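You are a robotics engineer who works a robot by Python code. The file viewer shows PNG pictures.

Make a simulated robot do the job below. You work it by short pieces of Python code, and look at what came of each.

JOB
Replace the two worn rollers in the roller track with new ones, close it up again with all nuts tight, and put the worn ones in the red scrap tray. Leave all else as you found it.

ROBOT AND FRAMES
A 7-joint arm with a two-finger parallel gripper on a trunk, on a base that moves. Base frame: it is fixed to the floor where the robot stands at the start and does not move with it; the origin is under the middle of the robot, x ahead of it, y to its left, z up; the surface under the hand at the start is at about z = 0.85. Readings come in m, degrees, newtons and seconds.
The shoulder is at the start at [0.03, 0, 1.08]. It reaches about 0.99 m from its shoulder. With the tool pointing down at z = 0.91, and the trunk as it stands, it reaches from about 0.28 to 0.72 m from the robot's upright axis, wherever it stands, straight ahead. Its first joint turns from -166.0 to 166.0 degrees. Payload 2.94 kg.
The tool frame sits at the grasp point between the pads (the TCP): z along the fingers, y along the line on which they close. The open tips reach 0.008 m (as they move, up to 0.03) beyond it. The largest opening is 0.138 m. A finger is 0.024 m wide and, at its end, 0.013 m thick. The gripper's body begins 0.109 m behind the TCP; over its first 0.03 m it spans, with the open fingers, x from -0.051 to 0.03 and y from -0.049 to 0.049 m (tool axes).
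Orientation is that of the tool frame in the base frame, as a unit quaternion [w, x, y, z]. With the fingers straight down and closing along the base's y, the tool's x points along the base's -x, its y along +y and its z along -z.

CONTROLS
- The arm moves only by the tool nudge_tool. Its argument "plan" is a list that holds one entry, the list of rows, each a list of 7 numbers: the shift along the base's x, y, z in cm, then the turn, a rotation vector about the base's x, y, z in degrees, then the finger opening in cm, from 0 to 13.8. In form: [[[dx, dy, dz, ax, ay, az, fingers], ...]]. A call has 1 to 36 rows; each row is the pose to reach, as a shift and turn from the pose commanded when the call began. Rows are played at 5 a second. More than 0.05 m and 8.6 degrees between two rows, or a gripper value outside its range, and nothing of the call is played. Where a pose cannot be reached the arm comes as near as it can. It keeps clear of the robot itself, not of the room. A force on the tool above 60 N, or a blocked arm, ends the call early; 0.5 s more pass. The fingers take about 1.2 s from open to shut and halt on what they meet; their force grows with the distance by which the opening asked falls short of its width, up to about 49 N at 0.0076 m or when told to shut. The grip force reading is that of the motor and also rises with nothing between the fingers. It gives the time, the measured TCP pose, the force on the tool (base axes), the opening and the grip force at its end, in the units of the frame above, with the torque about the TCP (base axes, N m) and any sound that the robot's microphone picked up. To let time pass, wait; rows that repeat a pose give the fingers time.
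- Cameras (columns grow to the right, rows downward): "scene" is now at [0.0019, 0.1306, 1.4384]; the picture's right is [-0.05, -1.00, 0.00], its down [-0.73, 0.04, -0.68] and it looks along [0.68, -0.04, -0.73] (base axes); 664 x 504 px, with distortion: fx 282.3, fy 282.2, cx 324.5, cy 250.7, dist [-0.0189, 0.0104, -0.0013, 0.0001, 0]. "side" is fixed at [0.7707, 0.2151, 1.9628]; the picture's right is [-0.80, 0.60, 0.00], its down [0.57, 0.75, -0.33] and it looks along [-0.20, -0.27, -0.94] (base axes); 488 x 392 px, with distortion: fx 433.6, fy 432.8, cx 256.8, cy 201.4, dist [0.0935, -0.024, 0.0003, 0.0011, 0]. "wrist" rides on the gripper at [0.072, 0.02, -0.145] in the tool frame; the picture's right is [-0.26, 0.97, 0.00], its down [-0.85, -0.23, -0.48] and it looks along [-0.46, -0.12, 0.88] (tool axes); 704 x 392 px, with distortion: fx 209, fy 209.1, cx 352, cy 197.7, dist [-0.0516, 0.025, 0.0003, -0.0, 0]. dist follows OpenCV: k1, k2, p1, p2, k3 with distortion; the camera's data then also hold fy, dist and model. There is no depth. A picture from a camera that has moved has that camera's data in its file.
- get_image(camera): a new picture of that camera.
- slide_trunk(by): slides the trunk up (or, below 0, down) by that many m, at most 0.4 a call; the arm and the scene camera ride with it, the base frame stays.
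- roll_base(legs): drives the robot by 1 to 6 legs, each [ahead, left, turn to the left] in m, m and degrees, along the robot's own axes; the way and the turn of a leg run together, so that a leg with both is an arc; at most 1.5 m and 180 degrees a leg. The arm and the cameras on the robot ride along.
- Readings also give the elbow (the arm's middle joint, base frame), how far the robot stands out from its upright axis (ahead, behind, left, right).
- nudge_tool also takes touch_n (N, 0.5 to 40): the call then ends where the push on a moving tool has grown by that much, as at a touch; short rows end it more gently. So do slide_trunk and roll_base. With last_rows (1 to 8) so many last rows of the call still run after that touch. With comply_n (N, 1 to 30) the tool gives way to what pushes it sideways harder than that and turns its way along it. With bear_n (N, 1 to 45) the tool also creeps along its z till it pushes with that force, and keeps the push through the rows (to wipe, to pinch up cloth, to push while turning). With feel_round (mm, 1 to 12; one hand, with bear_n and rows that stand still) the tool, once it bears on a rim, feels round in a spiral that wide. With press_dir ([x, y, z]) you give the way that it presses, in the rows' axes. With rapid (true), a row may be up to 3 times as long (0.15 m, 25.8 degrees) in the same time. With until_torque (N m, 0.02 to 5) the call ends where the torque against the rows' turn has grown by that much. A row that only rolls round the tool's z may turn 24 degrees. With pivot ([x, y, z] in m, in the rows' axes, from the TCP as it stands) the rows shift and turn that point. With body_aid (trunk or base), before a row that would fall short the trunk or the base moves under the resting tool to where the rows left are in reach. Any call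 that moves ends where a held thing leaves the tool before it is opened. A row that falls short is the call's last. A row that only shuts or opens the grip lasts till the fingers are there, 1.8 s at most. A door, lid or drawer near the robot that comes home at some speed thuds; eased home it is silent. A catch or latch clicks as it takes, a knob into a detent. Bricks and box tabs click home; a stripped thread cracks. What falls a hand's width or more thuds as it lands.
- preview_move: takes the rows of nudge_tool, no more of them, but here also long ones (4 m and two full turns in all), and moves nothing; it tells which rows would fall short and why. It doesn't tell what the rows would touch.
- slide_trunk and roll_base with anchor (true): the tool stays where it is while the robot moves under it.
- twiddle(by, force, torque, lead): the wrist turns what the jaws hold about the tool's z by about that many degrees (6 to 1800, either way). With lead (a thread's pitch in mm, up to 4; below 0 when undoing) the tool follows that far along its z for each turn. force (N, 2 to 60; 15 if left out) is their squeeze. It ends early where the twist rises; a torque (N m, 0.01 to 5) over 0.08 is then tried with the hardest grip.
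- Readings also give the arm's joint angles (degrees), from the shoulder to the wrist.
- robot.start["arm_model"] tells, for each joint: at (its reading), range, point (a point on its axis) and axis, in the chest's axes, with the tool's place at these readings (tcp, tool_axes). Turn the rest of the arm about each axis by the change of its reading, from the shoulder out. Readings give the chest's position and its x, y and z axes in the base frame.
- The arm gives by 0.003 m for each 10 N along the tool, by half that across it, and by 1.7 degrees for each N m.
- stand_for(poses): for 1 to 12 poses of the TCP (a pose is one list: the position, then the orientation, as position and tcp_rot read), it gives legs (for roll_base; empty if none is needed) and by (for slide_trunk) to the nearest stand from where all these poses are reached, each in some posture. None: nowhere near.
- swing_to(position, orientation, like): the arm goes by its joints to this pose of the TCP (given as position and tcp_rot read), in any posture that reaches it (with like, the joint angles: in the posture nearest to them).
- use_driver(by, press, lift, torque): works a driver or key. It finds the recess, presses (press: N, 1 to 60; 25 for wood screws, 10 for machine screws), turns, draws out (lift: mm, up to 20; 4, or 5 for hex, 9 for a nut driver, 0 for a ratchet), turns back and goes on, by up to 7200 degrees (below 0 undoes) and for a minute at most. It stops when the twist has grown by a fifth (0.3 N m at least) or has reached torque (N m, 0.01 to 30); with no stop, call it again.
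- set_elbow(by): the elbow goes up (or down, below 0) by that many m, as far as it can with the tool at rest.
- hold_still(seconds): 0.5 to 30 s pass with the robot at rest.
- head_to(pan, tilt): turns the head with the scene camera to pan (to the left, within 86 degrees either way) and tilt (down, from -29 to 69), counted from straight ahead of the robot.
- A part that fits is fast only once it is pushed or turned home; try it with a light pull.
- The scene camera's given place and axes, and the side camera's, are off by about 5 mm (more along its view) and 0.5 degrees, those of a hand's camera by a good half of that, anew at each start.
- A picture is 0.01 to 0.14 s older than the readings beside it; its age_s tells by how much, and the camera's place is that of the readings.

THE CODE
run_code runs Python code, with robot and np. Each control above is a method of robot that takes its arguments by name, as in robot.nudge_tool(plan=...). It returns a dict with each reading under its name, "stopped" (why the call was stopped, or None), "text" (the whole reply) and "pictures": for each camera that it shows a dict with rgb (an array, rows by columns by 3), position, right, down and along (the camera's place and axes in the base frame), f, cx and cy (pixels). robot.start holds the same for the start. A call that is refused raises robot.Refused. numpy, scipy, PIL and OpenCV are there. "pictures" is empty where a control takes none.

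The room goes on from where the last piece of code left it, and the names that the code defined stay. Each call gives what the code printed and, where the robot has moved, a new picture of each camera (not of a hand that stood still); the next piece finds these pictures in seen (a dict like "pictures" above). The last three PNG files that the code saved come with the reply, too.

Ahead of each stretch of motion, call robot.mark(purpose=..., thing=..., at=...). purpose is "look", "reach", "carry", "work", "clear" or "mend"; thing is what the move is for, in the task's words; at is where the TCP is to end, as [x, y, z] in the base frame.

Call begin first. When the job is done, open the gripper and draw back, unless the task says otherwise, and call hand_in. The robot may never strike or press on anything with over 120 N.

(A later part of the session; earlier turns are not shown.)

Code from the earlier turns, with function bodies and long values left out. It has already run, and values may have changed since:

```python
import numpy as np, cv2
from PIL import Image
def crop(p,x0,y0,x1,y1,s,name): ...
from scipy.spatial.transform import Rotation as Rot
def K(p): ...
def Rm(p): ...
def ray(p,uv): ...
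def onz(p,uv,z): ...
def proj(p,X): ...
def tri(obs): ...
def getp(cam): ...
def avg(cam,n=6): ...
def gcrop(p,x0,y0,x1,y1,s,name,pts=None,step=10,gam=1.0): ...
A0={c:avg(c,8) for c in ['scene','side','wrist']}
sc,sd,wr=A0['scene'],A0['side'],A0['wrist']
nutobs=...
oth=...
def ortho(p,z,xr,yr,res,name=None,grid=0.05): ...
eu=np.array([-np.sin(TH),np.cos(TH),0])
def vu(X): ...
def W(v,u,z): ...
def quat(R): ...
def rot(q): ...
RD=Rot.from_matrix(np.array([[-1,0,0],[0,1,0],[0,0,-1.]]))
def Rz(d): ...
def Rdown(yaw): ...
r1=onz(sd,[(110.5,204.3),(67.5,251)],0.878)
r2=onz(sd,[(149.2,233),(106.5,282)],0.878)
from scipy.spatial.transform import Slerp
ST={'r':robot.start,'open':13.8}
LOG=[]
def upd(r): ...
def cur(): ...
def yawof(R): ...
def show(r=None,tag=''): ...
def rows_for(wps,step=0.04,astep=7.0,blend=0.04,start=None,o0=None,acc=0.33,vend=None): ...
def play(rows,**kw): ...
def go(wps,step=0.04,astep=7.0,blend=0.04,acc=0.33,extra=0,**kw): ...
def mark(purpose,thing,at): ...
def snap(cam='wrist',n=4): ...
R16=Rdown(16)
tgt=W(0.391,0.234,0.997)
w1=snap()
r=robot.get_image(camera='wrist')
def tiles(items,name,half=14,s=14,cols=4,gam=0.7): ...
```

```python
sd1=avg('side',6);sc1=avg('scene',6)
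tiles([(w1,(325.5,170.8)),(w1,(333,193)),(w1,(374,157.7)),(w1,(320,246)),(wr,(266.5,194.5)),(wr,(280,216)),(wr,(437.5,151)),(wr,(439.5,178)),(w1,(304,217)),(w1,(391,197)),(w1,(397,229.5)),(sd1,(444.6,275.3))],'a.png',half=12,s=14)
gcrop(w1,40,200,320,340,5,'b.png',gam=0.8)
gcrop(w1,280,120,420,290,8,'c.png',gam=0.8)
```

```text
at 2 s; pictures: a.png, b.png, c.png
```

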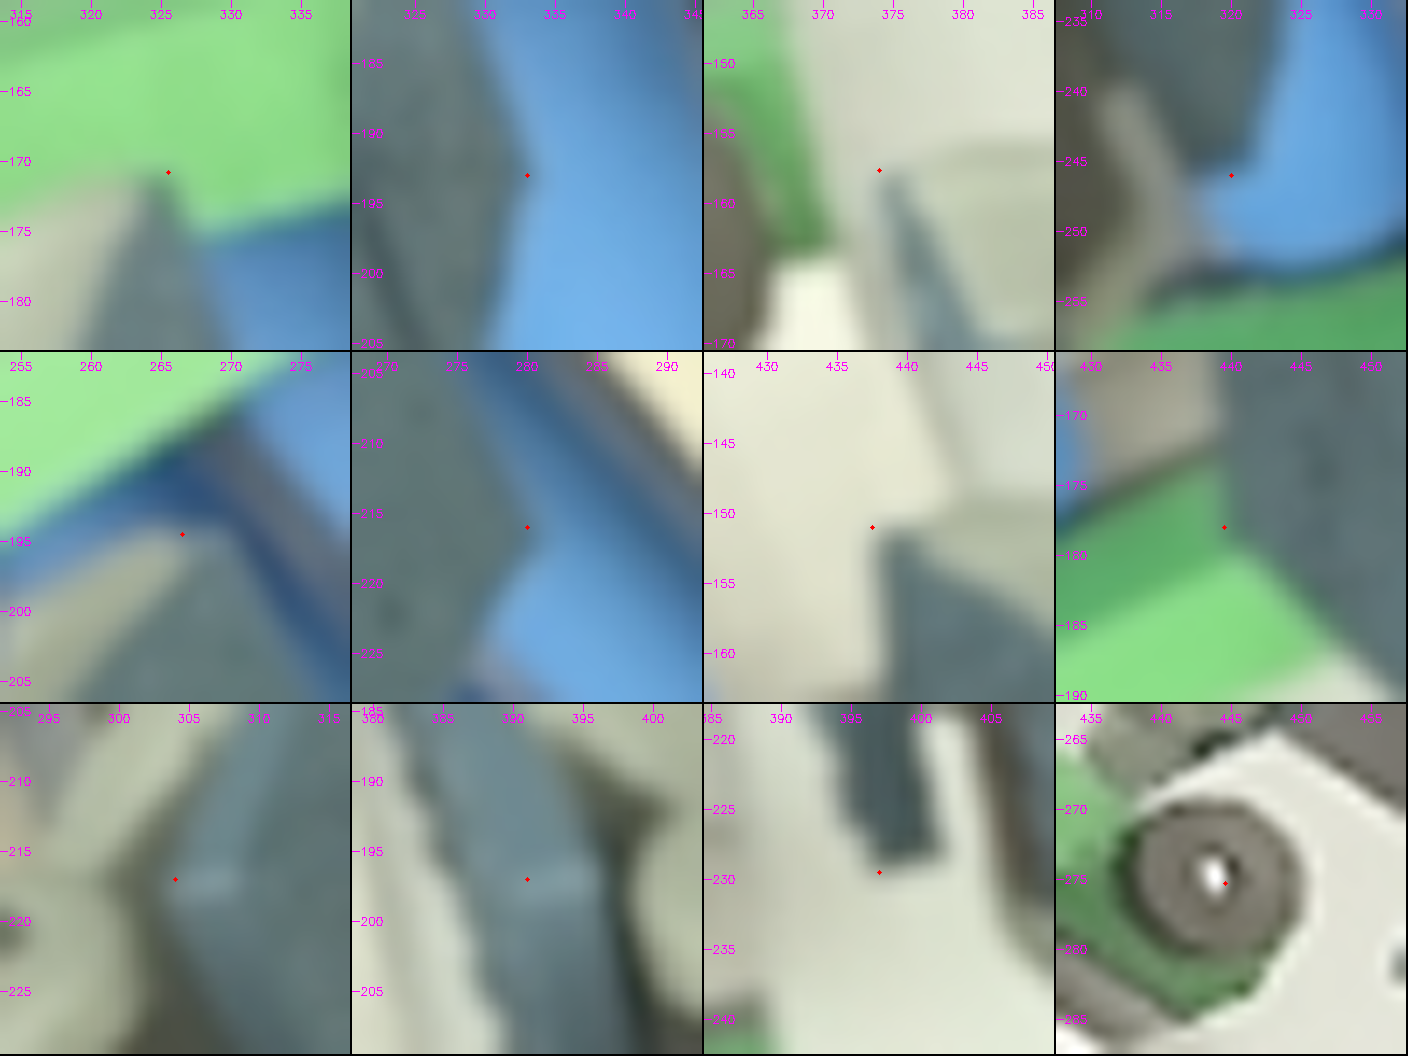

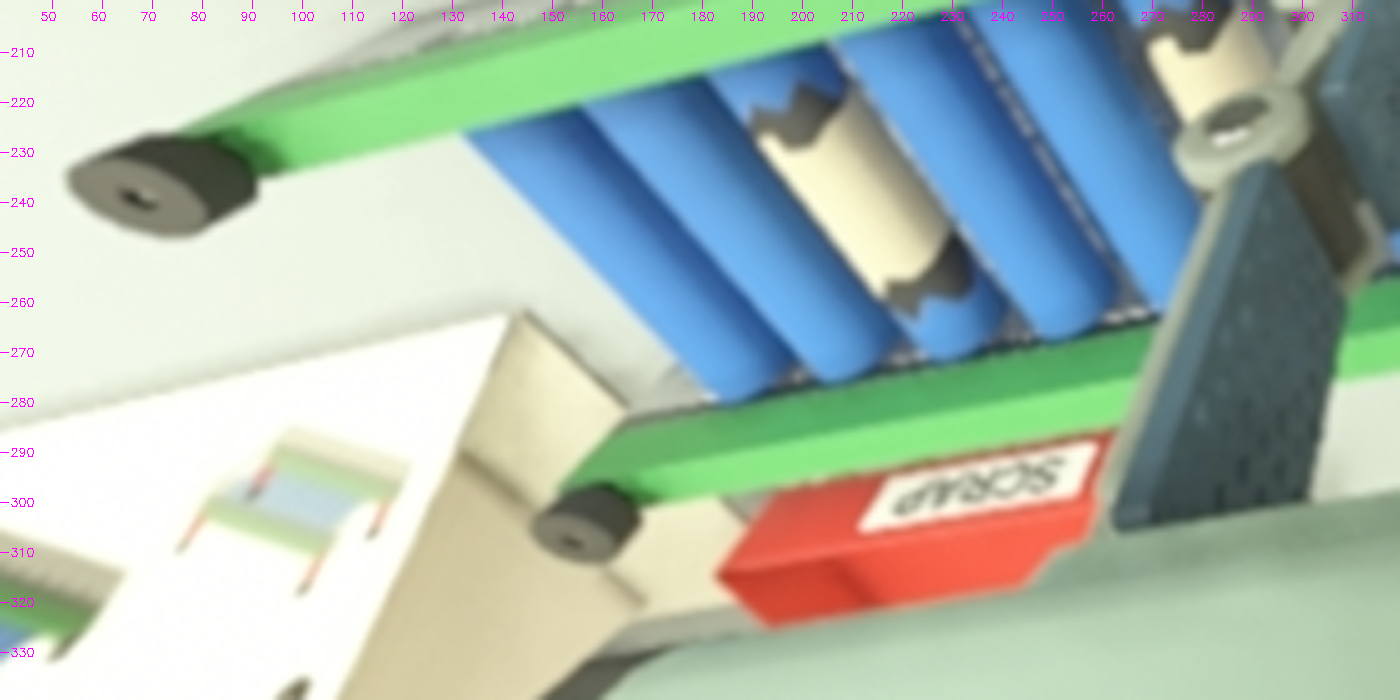

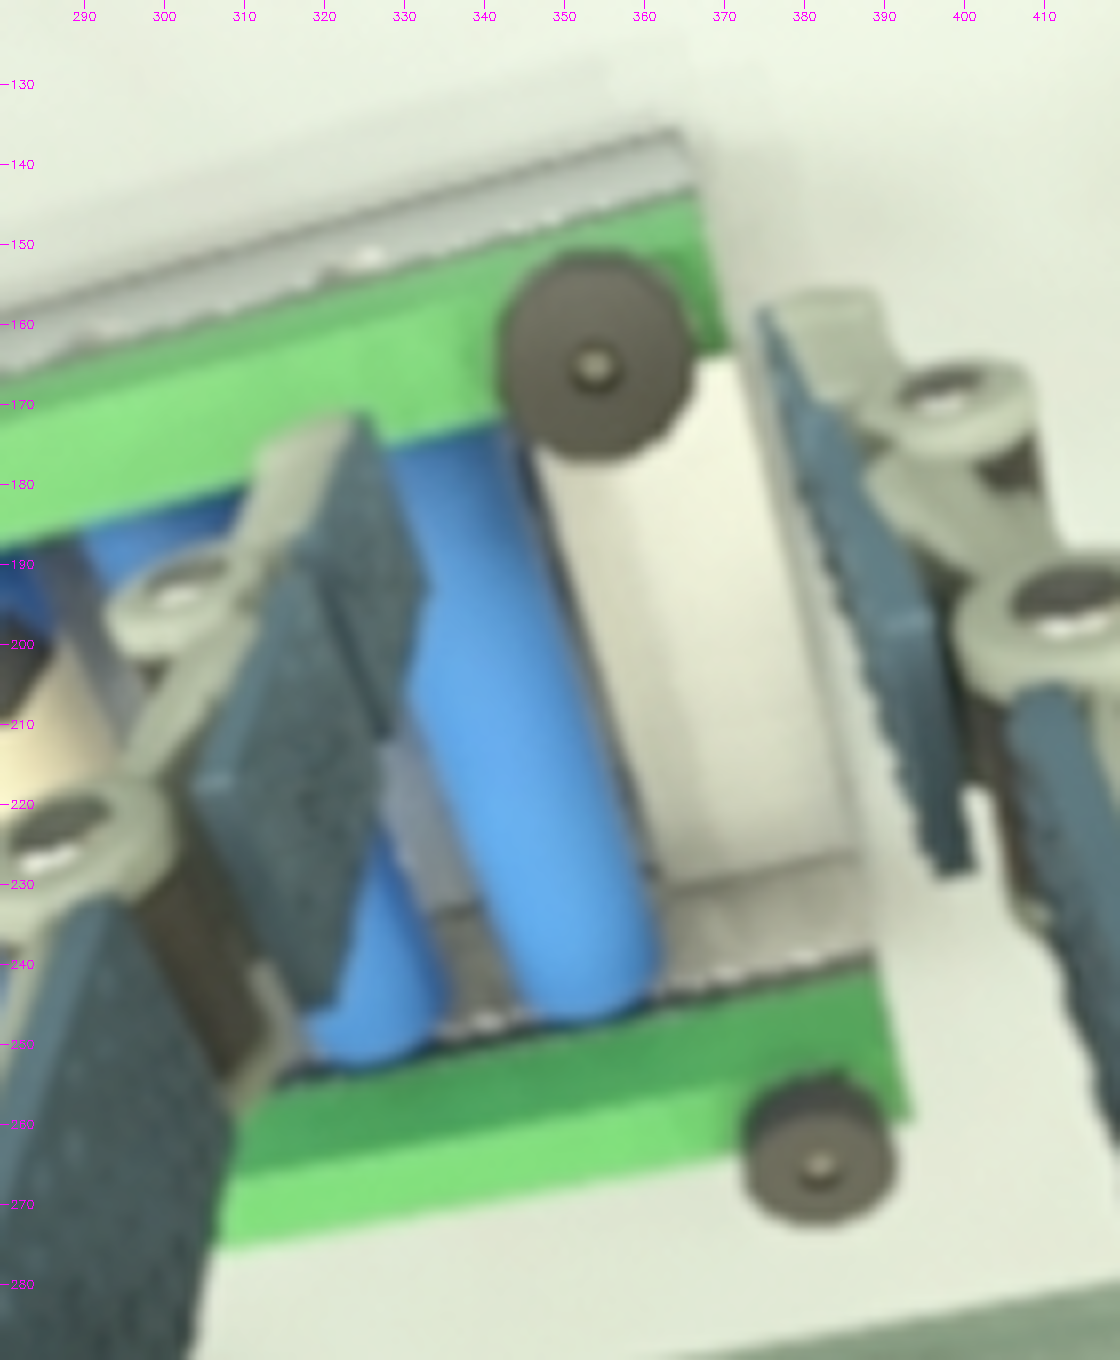

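```python
from scipy.optimize import least_squares
# nominal hand-eye
Rhe=Rot.concatenate([wr['tcp'][1].inv()*Rot.from_matrix(Rm(wr).T),w1['tcp'][1].inv()*Rot.from_matrix(Rm(w1).T)]).mean()
for p in (wr,w1): print(p['tcp'][1].inv().apply(p['position']-p['tcp'][0]).round(4),(p['tcp'][1].inv()*Rot.from_matrix(Rm(p).T)).as_rotvec(degrees=True))
the=np.mean([p['tcp'][1].inv().apply(p['position']-p['tcp'][0]) for p in (wr,w1)],0)
def camof(p): return 'wrist' if p['rgb'].shape[1]==704 else 'scene' if p['rgb'].shape[1]==664 else 'side'
def corr(p,d):
    R=Rm(p).T; q=dict(p); q['position']=np.array(p['position'])+R@d[:3]
    R2=R@Rot.from_rotvec(d[3:]).as_matrix(); q['right'],q['down'],q['along']=R2.T; return q
toolcam=dict(wr);toolcam['position']=the;toolcam['right'],toolcam['down'],toolcam['along']=Rhe.as_matrix().T
G0=dict(cv=.467,cu=.0415,yaw=0.,a=.192,b=.076,zn=.933,L=.204,hw=.01,zt=.852,zr0=.897,zr1=.918,zf0=.008,zf1=.028,fw=.012)
def T(g,x,y,z):
    c,s=np.cos(g['yaw']),np.sin(g['yaw']); return W(g['cv']+c*x-s*y,g['cu']+s*x+c*y,z)
SG={'NL':(-1,1),'NR':(-1,-1),'FL':(1,1),'FR':(1,-1)}
def nutp(k): return lambda g:T(g,SG[k][0]*g['b'],SG[k][1]*g['a'],g['zn'])
def cor(k,outer,z): return lambda g:T(g,SG[k][0]*(g['b']+outer*g['hw']),SG[k][1]*g['L'],g[z])
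OB=[]
for k,l in {'NL':[(sc,(217.0,312.1)),(sd1,(444.3,274.9)),(wr,(418.3,86.1)),(w1,(354.0,165.4))],'NR':[(sc,(386.7,264.8)),(sd,(307.6,183.1)),(wr,(205.3,220.7)),(w1,(68,239))],'FL':[(sc,(212.3,259.3)),(sd,(411.2,328.6)),(w1,(382.0,265.3))],'FR':[(sc,(360.3,223.9)),(sd,(272.4,229.2)),(wr,(266.3,274.8)),(w1,(154.2,307.3))]}.items():
    for p,uv in l: OB.append((k,nutp(k),p,uv,0.3))
for k,o,z,p,uv in [('NL',1,'zt',sc,(220.7,337.2)),('NL',1,'zt',w1,(364.3,135.3)),('NR',1,'zt',sc,(389.5,286.8)),('NL',1,'zr0',sc,(214.5,327.5)),('NL',1,'zr0',w1,(366.5,143.5)),('NL',-1,'zr1',w1,(370.7,163.7)),('FL',-1,'zr0',sc,(210.3,273.3)),('FL',-1,'zr0',w1,(388.7,240)),('FL',1,'zr1',w1,(393.8,259.6)),('FR',-1,'zr0',sc,(365.7,235)),('FR',-1,'zr0',w1,(164.5,283.5)),('NR',1,'zr0',sc,(391.8,276))]:
    OB.append((k+z,cor(k,o,z),p,uv,0.6))
FO=[(lambda g,sx=sx,sy=sy,w=w,z=z:np.array([sx*g['fw'],sy*w/2,g[z]]),uv) for sx,sy,w,z,uv in [(1,-1,.138,'zf0',(269.3,193.8)),(-1,-1,.138,'zf0',(281,217)),(1,1,.138,'zf0',(437.5,151.3)),(-1,1,.138,'zf0',(439.7,178.3)),(1,-1,.0435,'zf1',(325.7,170.6)),(-1,-1,.0435,'zf1',(333.3,193)),(1,1,.0435,'zf1',(374,157.7))]]
FREE={k:list(v) for k,v in oth.items() if k in('peg_nr','peg_nl','peg_fl','peg_fr','tray_fr','tray_nr','sheet_bl','sheet_base_fl','rack_nl_bot')}
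FREE['tray_nr']+=[(w1,(182.5,314.5)),(wr,(282.5,287.5))]
def solve(verbose=True,prior={}):
    gk=list(G0);fk=list(FREE)
    def un(x):
        D={'wrist':x[0:6],'scene':x[6:12],'side':x[12:18]};g=dict(zip(gk,x[18:18+len(gk)]));F=dict(zip(fk,x[18+len(gk):].reshape(-1,3)));return D,g,F
    def res(x):
        D,g,F=un(x);r=[]
        for k,f,p,uv,s in OB: r+=list((proj(corr(p,D[camof(p)]),f(g))-uv)/s)
        for f,uv in FO: r+=list((proj(corr(toolcam,D['wrist']),f(g))-uv)/0.5)
        for k in fk:
            for p,uv in FREE[k]: r+=list((proj(corr(p,D[camof(p)]),F[k])-uv)/0.7)
        r+=list(D['wrist']/np.r_[.002,.002,.003,[np.radians(.25)]*3])
        for c in('scene','side'): r+=list(D[c]/np.r_[.004,.004,.007,[np.radians(.4)]*3])
        r+=[(g['zf0']-.008)/.001,(g['fw']-.012)/.001]
        for k,(m,s) in prior.items(): r.append((g[k]-m)/s)
        return np.array(r)
    x0=np.r_[np.zeros(18),[G0[k] for k in gk],np.ravel([tri(FREE[k])[0] for k in fk])]
    s=least_squares(res,x0,x_scale=1e-3,loss='soft_l1',f_scale=2);D,g,F=un(s.x)
    sig=np.sqrt(np.diag(np.linalg.pinv(s.jac.T@s.jac)))
    if verbose:
        for c in D: print(c,(D[c][:3]*1e3).round(1),np.degrees(D[c][3:]).round(2))
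        print('sig wrist',(sig[:3]*1e3).round(1),np.degrees(sig[3:6]).round(2))
        for i,k in enumerate(gk): print(k,round(g[k],4),'+-',round(sig[18+i],4),end='; ')
        print('\nrms',np.sqrt(np.mean(s.fun**2)))
        print([(k,camof(p),tuple((proj(corr(p,D[camof(p)]),f(g))-uv).round(1).tolist())) for k,f,p,uv,s_ in OB])
        print([tuple((proj(corr(toolcam,D['wrist']),f(g))-uv).round(1).tolist()) for f,uv in FO])
    return D,g,F
D,g,F=solve()
def C(p): return corr(p,D[camof(p)])
for k in SG: print(k,vu(nutp(k)(g)).round(4))
for k in F: print(k,vu(F[k]).round(4))
```

```text
[ 0.0731  0.0194 -0.1442] [-19.91840123 -25.94258047 102.67343218]
[ 0.0717  0.0194 -0.1443] [-19.92415281 -26.02514056 102.83927939]
wrist [-0.1  1.9  0.2] [-0.22 -0.14  0.29]
scene [-0.3  1.4  0.4] [-0.07 -0.03  0.39]
side [-0.6  0.8 -2.4] [-0.07  0.    0.37]
sig wrist [0.4 0.6 0.9] [0.12 0.11 0.11]
cv 0.4692 +- 0.0007; cu 0.0425 +- 0.0007; yaw -0.0073 +- 0.0022; a 0.1933 +- 0.0006; b 0.0763 +- 0.0003; zn 0.9304 +- 0.0013; L 0.2109 +- 0.0007; hw 0.0073 +- 0.0006; zt 0.8426 +- 0.0025; zr0 0.8877 +- 0.0017; zr1 0.918 +- 0.0019; zf0 0.0082 +- 0.0009; zf1 0.0297 +- 0.0013; fw 0.0117 +- 0.0002; 
rms 0.6189224112906438
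[('NL', 'scene', (0.2, -0.1)), ('NL', 'side', (0.0, -0.0)), ('NL', 'wrist', (0.9, 0.2)), ('NL', 'wrist', (-0.2, -0.4)), ('NR', 'scene', (0.0, -0.0)), ('NR', 'side', (0.1, 0.1)), ('NR', 'wrist', (0.1, 0.0)), ('NR', 'wrist', (-0.2, -0.0)), ('FL', 'scene', (-0.2, -0.2)), ('FL', 'side', (-0.1, 0.2)), ('FL', 'wrist', (-0.2, -0.1)), ('FR', 'scene', (0.0, -0.2)), ('FR', 'side', (-0.0, -0.3)), ('FR', 'wrist', (0.3, 0.2)), ('FR', 'wrist', (0.2, -0.2)), ('NLzt', 'scene', (-0.2, 0.0)), ('NLzt', 'wrist', (0.0, 0.7)), ('NRzt', 'scene', (-0.7, 0.3)), ('NLzr0', 'scene', (0.2, 0.1)), ('NLzr0', 'wrist', (-0.4, 0.5)), ('NLzr1', 'wrist', (-0.0, -0.4)), ('FLzr0', 'scene', (-0.2, 1.0)), ('FLzr0', 'wrist', (0.1, -1.1)), ('FLzr1', 'wrist', (-0.1, 0.3)), ('FRzr0', 'scene', (0.1, 0.4)), ('FRzr0', 'wrist', (-1.0, 0.8)), ('NRzr0', 'scene', (0.0, 0.3))]
[(0.0, 0.6), (0.1, -0.1), (-0.2, -0.4), (-0.0, 0.1), (0.0, -0.0), (0.4, 0.0), (-0.6, 0.2)]
NL [0.3943 0.2363 0.9304]
NR [ 0.3915 -0.1502  0.9304]
FL [0.5468 0.2352 0.9304]
FR [ 0.544  -0.1513  0.9304]
peg_nr [ 0.8178 -0.2003  0.8526]
peg_nl [ 0.8213 -0.1466  0.8528]
peg_fl [ 0.8714 -0.1488  0.8525]
peg_fr [ 0.8683 -0.2029  0.8521]
tray_fr [ 0.7543 -0.2033  0.8852]
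tray_nr [ 0.6283 -0.2008  0.8843]
sheet_bl [ 0.5052 -0.2304  0.8469]
sheet_base_fl [ 0.6968 -0.2316  0.846 ]
rack_nl_bot [ 0.7242 -0.2912  0.8443]
at 2 s; pictures: none, as the robot has not moved
```

```python
def toolpose(p):
    R=Rot.from_matrix(Rm(p).T)*Rhe.inv(); return np.array(p['position'])-R.apply(the),R
CP={}
def sync(n=1):
    p=avg('wrist',n); CP['p']=toolpose(p); p['tcp']=CP['p']; p['w']=ST['r']['width']; p['rd']=(np.array(ST['r']['position']),rot(ST['r']['tcp_rot']))
    P_,R_=CP['p'];print('   cam-tool vu',vu(P_).round(4),'yaw %.2f'%yawof(R_),'lean',np.degrees(vu(R_.apply([0,0,1]))[:2]).round(2),'reading-cam mm',(vu(p['rd'][0]-P_)*1e3).round(1))
    return p
def cur(): return CP['p']
def play(rows,**kw):
    assert len(rows)<=36,len(rows)
    r=robot.nudge_tool(plan=[rows],**kw);ST['open']=rows[-1][6];upd(r);show(r);sync();return r
def snap(n=4): return sync(n)
sync()
n0=onz(C(w1),(354.0,165.4),g['zn']);print(vu(n0))
tgt=np.r_[n0[:2],0.950]
r=go([(tgt,R16,4.0)],step=0.02,touch_n=6)
w2=snap()
gcrop(w2,290,110,420,240,9,'a.png',gam=0.8)
```

```text
cam-tool vu [0.3917 0.236  0.9965] yaw 15.90 lean [-0.12 -0.21] reading-cam mm [-0.7  0.1 -0.1]
[0.39478172 0.23636986 0.9303941 ]
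 t=4.2 vu [0.3936 0.2357 0.9518] yaw 16.32 lean(v,u) deg [0.03 0.23] F [ 0.9  0.2 -0.1] M [-0.05  0.   -0.01] w 0.0403 gf 0.0 stop: None
   cam-tool vu [0.393  0.2354 0.9521] yaw 16.24 lean [0.02 0.14] reading-cam mm [ 0.6  0.3 -0.3]
   cam-tool vu [0.393  0.2354 0.9521] yaw 16.24 lean [0.02 0.14] reading-cam mm [ 0.6  0.3 -0.3]
at 4 s; pictures: scene, wrist, side, a.png
```

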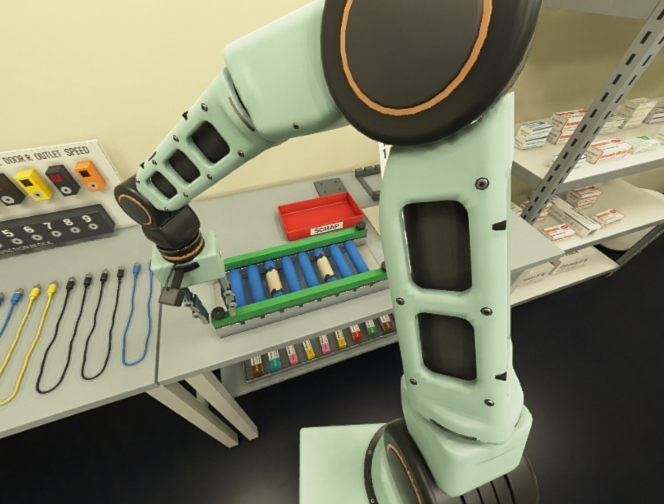

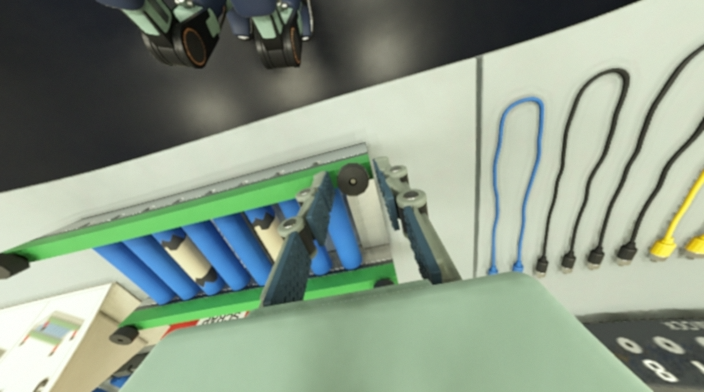

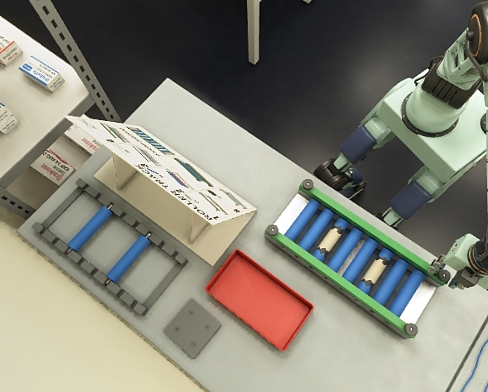

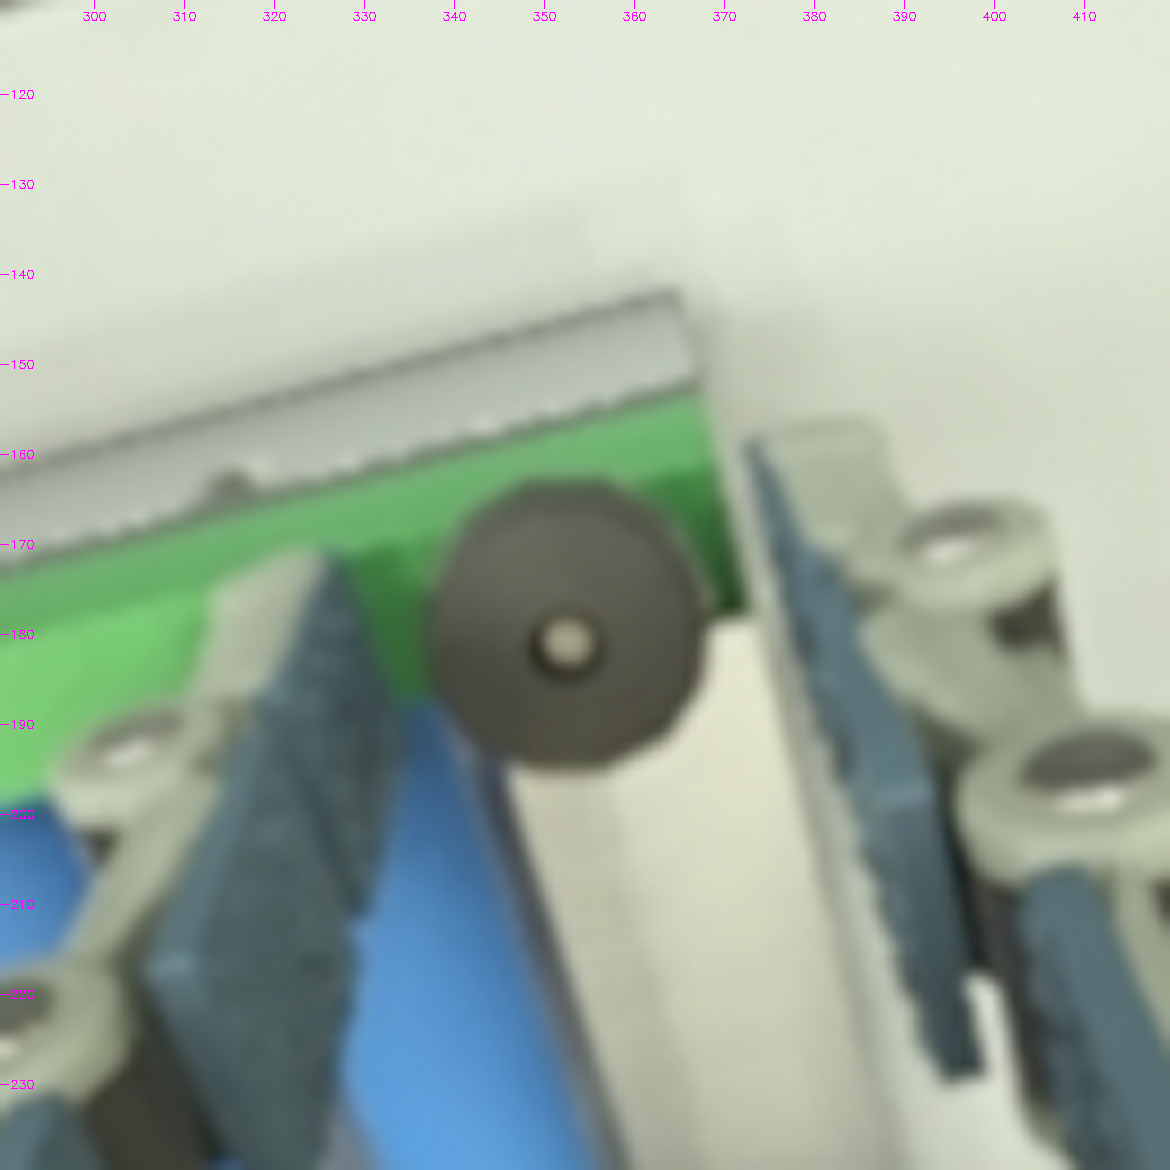

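```python
tiles([(w2,(352.4,181.1)),(w2,(364.8,141.5)),(w2,(367.3,152.5)),(w2,(372.7,177.5)),(w2,(120,339)),(w2,(394.5,263)),(w2,(327.3,170.2)),(w2,(372.3,158.3)),(w2,(334.7,192.3)),(w2,(135,308)),(w2,(111,284)),(w2,(390,246))],'a.png',half=12,s=14)
TC=corr(toolcam,D['wrist'])
for zz in [0.019,0.0205,0.0217,0.023]:
    print(zz,(onz(TC,(352.4,181.1),zz)*1e3).round(2))
```

```text
0.019 [ 0.03 -0.34 19.  ]
0.0205 [-0.62 -0.51 20.5 ]
0.0217 [-1.13 -0.65 21.7 ]
0.023 [-1.7  -0.81 23.  ]
at 4 s; pictures: a.png
```

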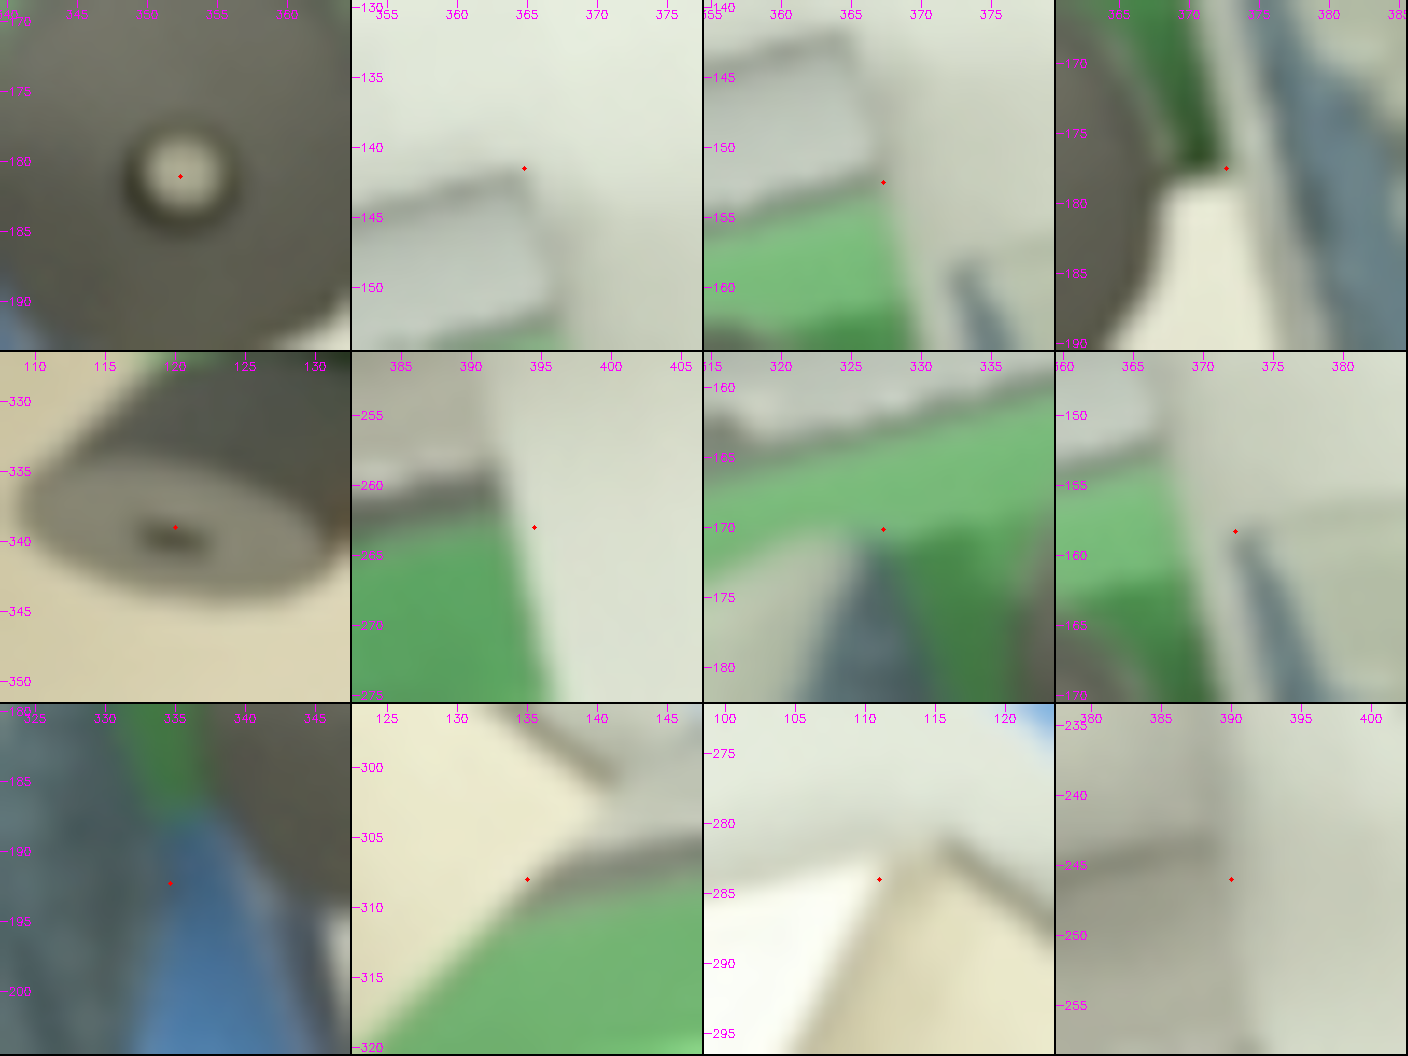

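```python
OB+= [('NL',nutp('NL'),w2,(352.5,181.4),0.3),('FR',nutp('FR'),w2,(120.2,339.1),0.4),('NLzt',cor('NL',1,'zt'),w2,(364.8,141.5),.6),('NLzr0',cor('NL',1,'zr0'),w2,(367.2,152.6),.6),('NLzr1',cor('NL',-1,'zr1'),w2,(372.7,177.5),.6),('FLzr0',cor('FL',-1,'zr0'),w2,(392.5,261.5),.6),('FRzr0',cor('FR',-1,'zr0'),w2,(132.5,311),.8)]
FO+=[(lambda g,sx=sx,sy=sy,w=w,z=z:np.array([sx*g['fw'],sy*w/2,g[z]]),uv) for sx,sy,w,z,uv in [(1,-1,.0403,'zf1',(327.3,170.2)),(1,1,.0403,'zf1',(372.3,158.3))]]
def solve(verbose=True,prior={}):
    gk=list(G0);fk=list(FREE)
    wl=[]
    for p in [o[2] for o in OB]+[p for k in fk for p,uv in FREE[k]]:
        if camof(p)=='wrist' and id(p) not in [id(q) for q in wl]: wl.append(p)
    n1=18+len(gk);n2=n1+3*len(fk)
    def un(x):
        D={'wrist':x[0:6],'scene':x[6:12],'side':x[12:18]};g=dict(zip(gk,x[18:n1]));F=dict(zip(fk,x[n1:n2].reshape(-1,3)));E=dict(zip([id(p) for p in wl],x[n2:].reshape(-1,6)));return D,g,F,E
    def cc(p,D,E,cache):
        if id(p) not in cache: cache[id(p)]=corr(corr(p,E[id(p)]) if id(p) in E else p,D[camof(p)])
        return cache[id(p)]
    def res(x):
        D,g,F,E=un(x);r=[];ca={}
        for k,f,p,uv,s in OB: r+=list((proj(cc(p,D,E,ca),f(g))-uv)/s)
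        tc=corr(toolcam,D['wrist'])
        for f,uv in FO: r+=list((proj(tc,f(g))-uv)/0.5)
        for k in fk:
            for p,uv in FREE[k]: r+=list((proj(cc(p,D,E,ca),F[k])-uv)/0.7)
        r+=list(D['wrist']/np.r_[.002,.002,.003,[np.radians(.25)]*3])
        for c in('scene','side'): r+=list(D[c]/np.r_[.004,.004,.007,[np.radians(.4)]*3])
        for e in E.values(): r+=list(e/np.r_[[.0006]*3,[np.radians(.12)]*3])
        r+=[(g['zf0']-.008)/.0005,(g['fw']-.012)/.001,(g['zf1']-.029)/.0007]
        for k,(m,s) in prior.items(): r.append((g[k]-m)/s)
        return np.array(r)
    x0=np.r_[np.zeros(18),[G0[k] for k in gk],np.ravel([tri(FREE[k])[0] for k in fk]),np.zeros(6*len(wl))]
    s=least_squares(res,x0,x_scale=1e-3,loss='soft_l1',f_scale=2);D,g,F,E=un(s.x)
    sig=np.sqrt(np.diag(np.linalg.pinv(s.jac.T@s.jac)))
    if verbose:
        for c in D: print(c,(D[c][:3]*1e3).round(1),np.degrees(D[c][3:]).round(2))
        print('sig wrist',(sig[:3]*1e3).round(1),np.degrees(sig[3:6]).round(2))
        for i,k in enumerate(gk): print(k,round(g[k],4),'+-',round(sig[18+i],4),end='; ')
        print('\nrms',np.sqrt(np.mean(s.fun**2)))
        for e in E.values(): print('  pose err',(e[:3]*1e3).round(1),np.degrees(e[3:]).round(2))
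        ca={}
        print([(k,camof(p)[:2],tuple((proj(cc(p,D,E,ca),f(g))-uv).round(1).tolist())) for k,f,p,uv,s_ in OB])
        print([tuple((proj(corr(toolcam,D['wrist']),f(g))-uv).round(1).tolist()) for f,uv in FO])
    return D,g,F,E
D,g,F,E=solve()
def C(p): return corr(corr(p,E[id(p)]) if id(p) in E else p,D[camof(p)])
TC=corr(toolcam,D['wrist'])
P_,R_=toolpose(corr(w2,E[id(w2)]));print('nut in tool',(R_.inv().apply(nutp('NL')(g)-P_)*1e3).round(2),vu(P_))
for k in SG: print(k,vu(nutp(k)(g)).round(4))
```

```text
wrist [-0.5  2.1  0.2] [-0.2  -0.03  0.08]
scene [-0.1  0.4  2.5] [-0.04 -0.16  0.17]
side [0.7 1.  2.7] [-0.12  0.04  0.11]
sig wrist [0.4 0.5 0.6] [0.13 0.13 0.12]
cv 0.4686 +- 0.001; cu 0.0433 +- 0.0012; yaw -0.0023 +- 0.0025; a 0.1919 +- 0.001; b 0.0757 +- 0.0004; zn 0.9329 +- 0.0015; L 0.2093 +- 0.0012; hw 0.0084 +- 0.0005; zt 0.8472 +- 0.0027; zr0 0.8931 +- 0.0019; zr1 0.9175 +- 0.002; zf0 0.008 +- 0.0004; zf1 0.029 +- 0.0006; fw 0.0117 +- 0.0002; 
rms 0.6060134510201646
  pose err [ 0.4  0.1 -0.6] [-0.05  0.02  0.02]
  pose err [-0.7 -0.2 -0.2] [-0.01 -0.1  -0.07]
  pose err [ 0.1 -0.1  0.7] [0.05 0.05 0.04]
[('NL', 'sc', (0.3, -0.1)), ('NL', 'si', (-0.0, -0.1)), ('NL', 'wr', (0.2, -0.0)), ('NL', 'wr', (-0.1, -0.2)), ('NR', 'sc', (-0.0, -0.0)), ('NR', 'si', (0.0, 0.1)), ('NR', 'wr', (-0.1, -0.0)), ('NR', 'wr', (0.0, 0.0)), ('FL', 'sc', (-0.1, -0.1)), ('FL', 'si', (-0.1, 0.1)), ('FL', 'wr', (0.0, 0.3)), ('FR', 'sc', (-0.0, -0.1)), ('FR', 'si', (0.0, -0.3)), ('FR', 'wr', (0.1, 0.1)), ('FR', 'wr', (0.2, -0.1)), ('NLzt', 'sc', (-0.2, 0.2)), ('NLzt', 'wr', (0.0, 0.2)), ('NRzt', 'sc', (-0.5, 0.3)), ('NLzr0', 'sc', (-0.0, 0.0)), ('NLzr0', 'wr', (-0.4, 0.2)), ('NLzr1', 'wr', (0.1, -0.2)), ('FLzr0', 'sc', (-0.4, 0.8)), ('FLzr0', 'wr', (0.4, -0.2)), ('FLzr1',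 'wr', (-0.2, -0.3)), ('FRzr0', 'sc', (0.3, 0.1)), ('FRzr0', 'wr', (-2.5, 1.6)), ('NRzr0', 'sc', (0.3, 0.0)), ('NL', 'wr', (0.1, -0.2)), ('FR', 'wr', (-0.1, 0.0)), ('NLzt', 'wr', (-0.4, 0.6)), ('NLzr0', 'wr', (-0.1, 0.7)), ('NLzr1', 'wr', (0.2, 0.5)), ('FLzr0', 'wr', (-0.1, -0.8)), ('FRzr0', 'wr', (0.8, -1.1))]
[(-0.0, 0.2), (-0.0, -0.4), (0.1, -0.3), (0.1, 0.3), (0.0, -0.1), (0.4, 0.1), (-0.3, 0.3), (0.2, -0.1), (-0.4, 0.2)]
nut in tool [-0.1  -0.31 18.55] [0.39325262 0.23563676 0.95145011]
NL [0.3933 0.2354 0.9329]
NR [ 0.3925 -0.1484  0.9329]
FL [0.5447 0.235  0.9329]
FR [ 0.5439 -0.1487  0.9329]
at 4 s; pictures: none, as the robot has not moved
```

```python
mark('work','near left nut',cur()[0]+[0,0,0.001])
r=upd(robot.twiddle(by=-360,force=25,torque=1.0,lead=-1.0));print(r['text']);show(r)
w3=snap()
gcrop(w3,290,110,420,240,9,'a.png',gam=0.8)
```

```text
t: 26.5
position: [0.3111, 0.3333, 0.9518]
tcp_rot: [-0.001, 0.99, 0.143, 0.0]
ft_force: [-0.1, 0.2, -0.2]
mean force: [0.22, -0.09, 0.05]
moment: [0.0, 0.01, 0.01]
width: 0.0411
gripper_force: 0.1
joint angles: [5.1, 38.0, 73.0, 110.8, -41.1, 63.3, -111.4]
elbow: [0.2617, 0.0137, 1.3541]
trunk travel left (down, up): [-0.3, 0.154]
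robot x, y, heading: [-0.0028, -0.0008, -0.2]
stands out: [0.41, 0.283, 0.388, 0.283]
chest position: [-0.001, 0.0006, 1.0798]
chest axes: [[1.0, 0.0, 0.0], [0.0, 1.0, 0.0], [0.0, 0.0, 1.0]]
head pan, tilt: [-3.1, 47.0]
fingers rolled: -360.0
strokes: 3
 t=26.5 vu [0.3909 0.2346 0.9518] yaw -163.56 lean(v,u) deg [0.02 0.11] F [-0.   0.2 -0.2] M [0.   0.01 0.01] w 0.0411 gf 0.1 stop: None
   cam-tool vu [0.3913 0.2349 0.9509] yaw -163.63 lean [-0.02  0.22] reading-cam mm [-0.3 -0.3  0.9]
at 27 s; pictures: scene, wrist, side, a.png
```

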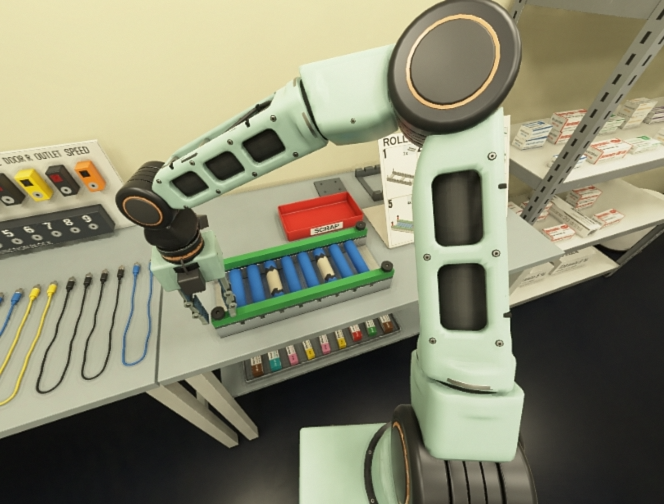

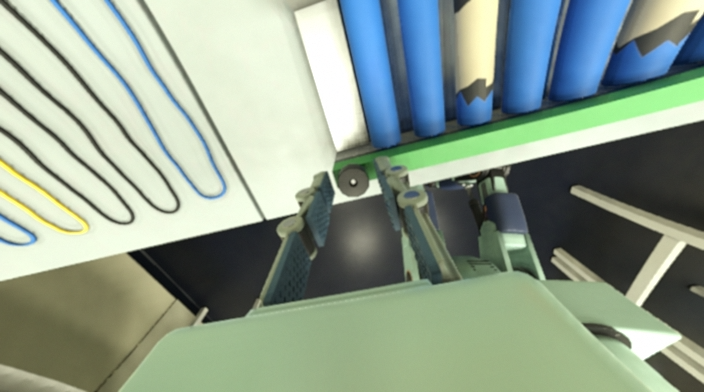

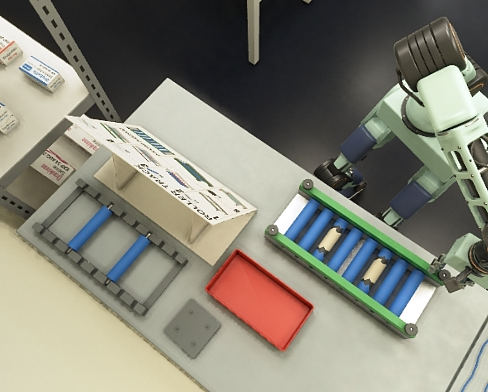

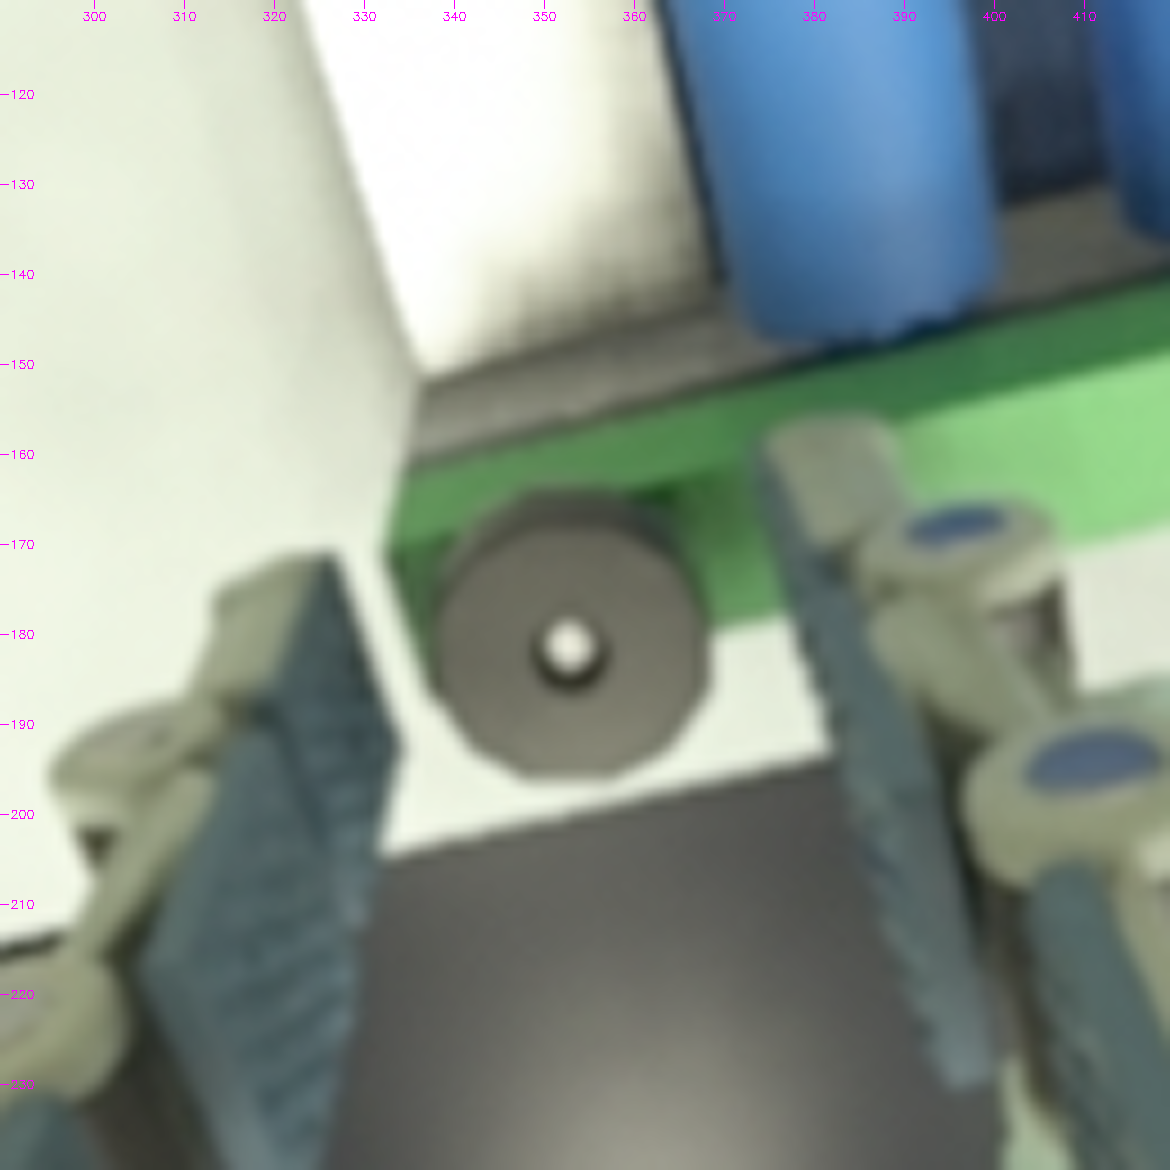

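```python
def shift(pa,pb,uv,h=9):
    u,v=int(round(uv[0])),int(round(uv[1]))
    a=cv2.cvtColor(pa['rgb'],cv2.COLOR_RGB2GRAY).astype(np.float32);b=cv2.cvtColor(pb['rgb'],cv2.COLOR_RGB2GRAY).astype(np.float32)
    t=a[v-h:v+h+1,u-h:u+h+1];m=6;s=b[v-h-m:v+h+1+m,u-h-m:u+h+1+m]
    cc=cv2.matchTemplate(s,t,cv2.TM_CCOEFF_NORMED);j,i=np.unravel_index(cc.argmax(),cc.shape)
    M=np.array([[1,0,i],[0,1,j]],np.float32)
    try: c,M=cv2.findTransformECC(t,s,M,cv2.MOTION_TRANSLATION,(3,100,1e-6),None,1)
    except Exception as e: return None
    return (M[:,2]-m).round(2),round(float(c),3)
def framecheck():
    s=avg('side',5);c=avg('scene',5)
    print('side',[shift(sd1,s,uv) for uv in [(307.6,183.1),(272.4,229.2),(411.2,328.6),(330,238),(375,270),(237,250)]])
    print('scene',[shift(sc1,c,uv) for uv in [(220.7,333),(386.7,264.8),(360.3,223.9),(273,278),(324,266),(347,192)]])
    return s,c
sd2,sc2=framecheck()
gcrop(w3,280,0,704,220,3,'a.png',gam=0.8,step=20)
tiles([(w3,(352.8,182.1)),(w3,(332,170.5)),(w3,(334.6,161.5)),(w3,(336,151.5)),(w3,(293,10)),(w2,(352.5,181.4))],'b.png',half=18,s=12,cols=3)
```

```text
side [(array([ 0.02, -0.01], dtype=float32), 0.998), (array([ 0., -0.], dtype=float32), 1.0), (array([0.02, 0.03], dtype=float32), 0.999), (array([-0.13, -0.47], dtype=float32), 0.977), (array([-0.11, -0.55], dtype=float32), 0.979), (array([0.01, 0.  ], dtype=float32), 0.999)]
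scene [(array([0.17, 0.14], dtype=float32), 0.984), (array([-0.03,  0.01], dtype=float32), 0.999), (array([-0.02, -0.  ], dtype=float32), 0.999), (array([0.38, 0.1 ], dtype=float32), 0.991), (array([ 0.4 , -0.01], dtype=float32), 0.987), (array([0.04, 0.02], dtype=float32), 1.0)]
at 27 s; pictures: a.png, b.png
```

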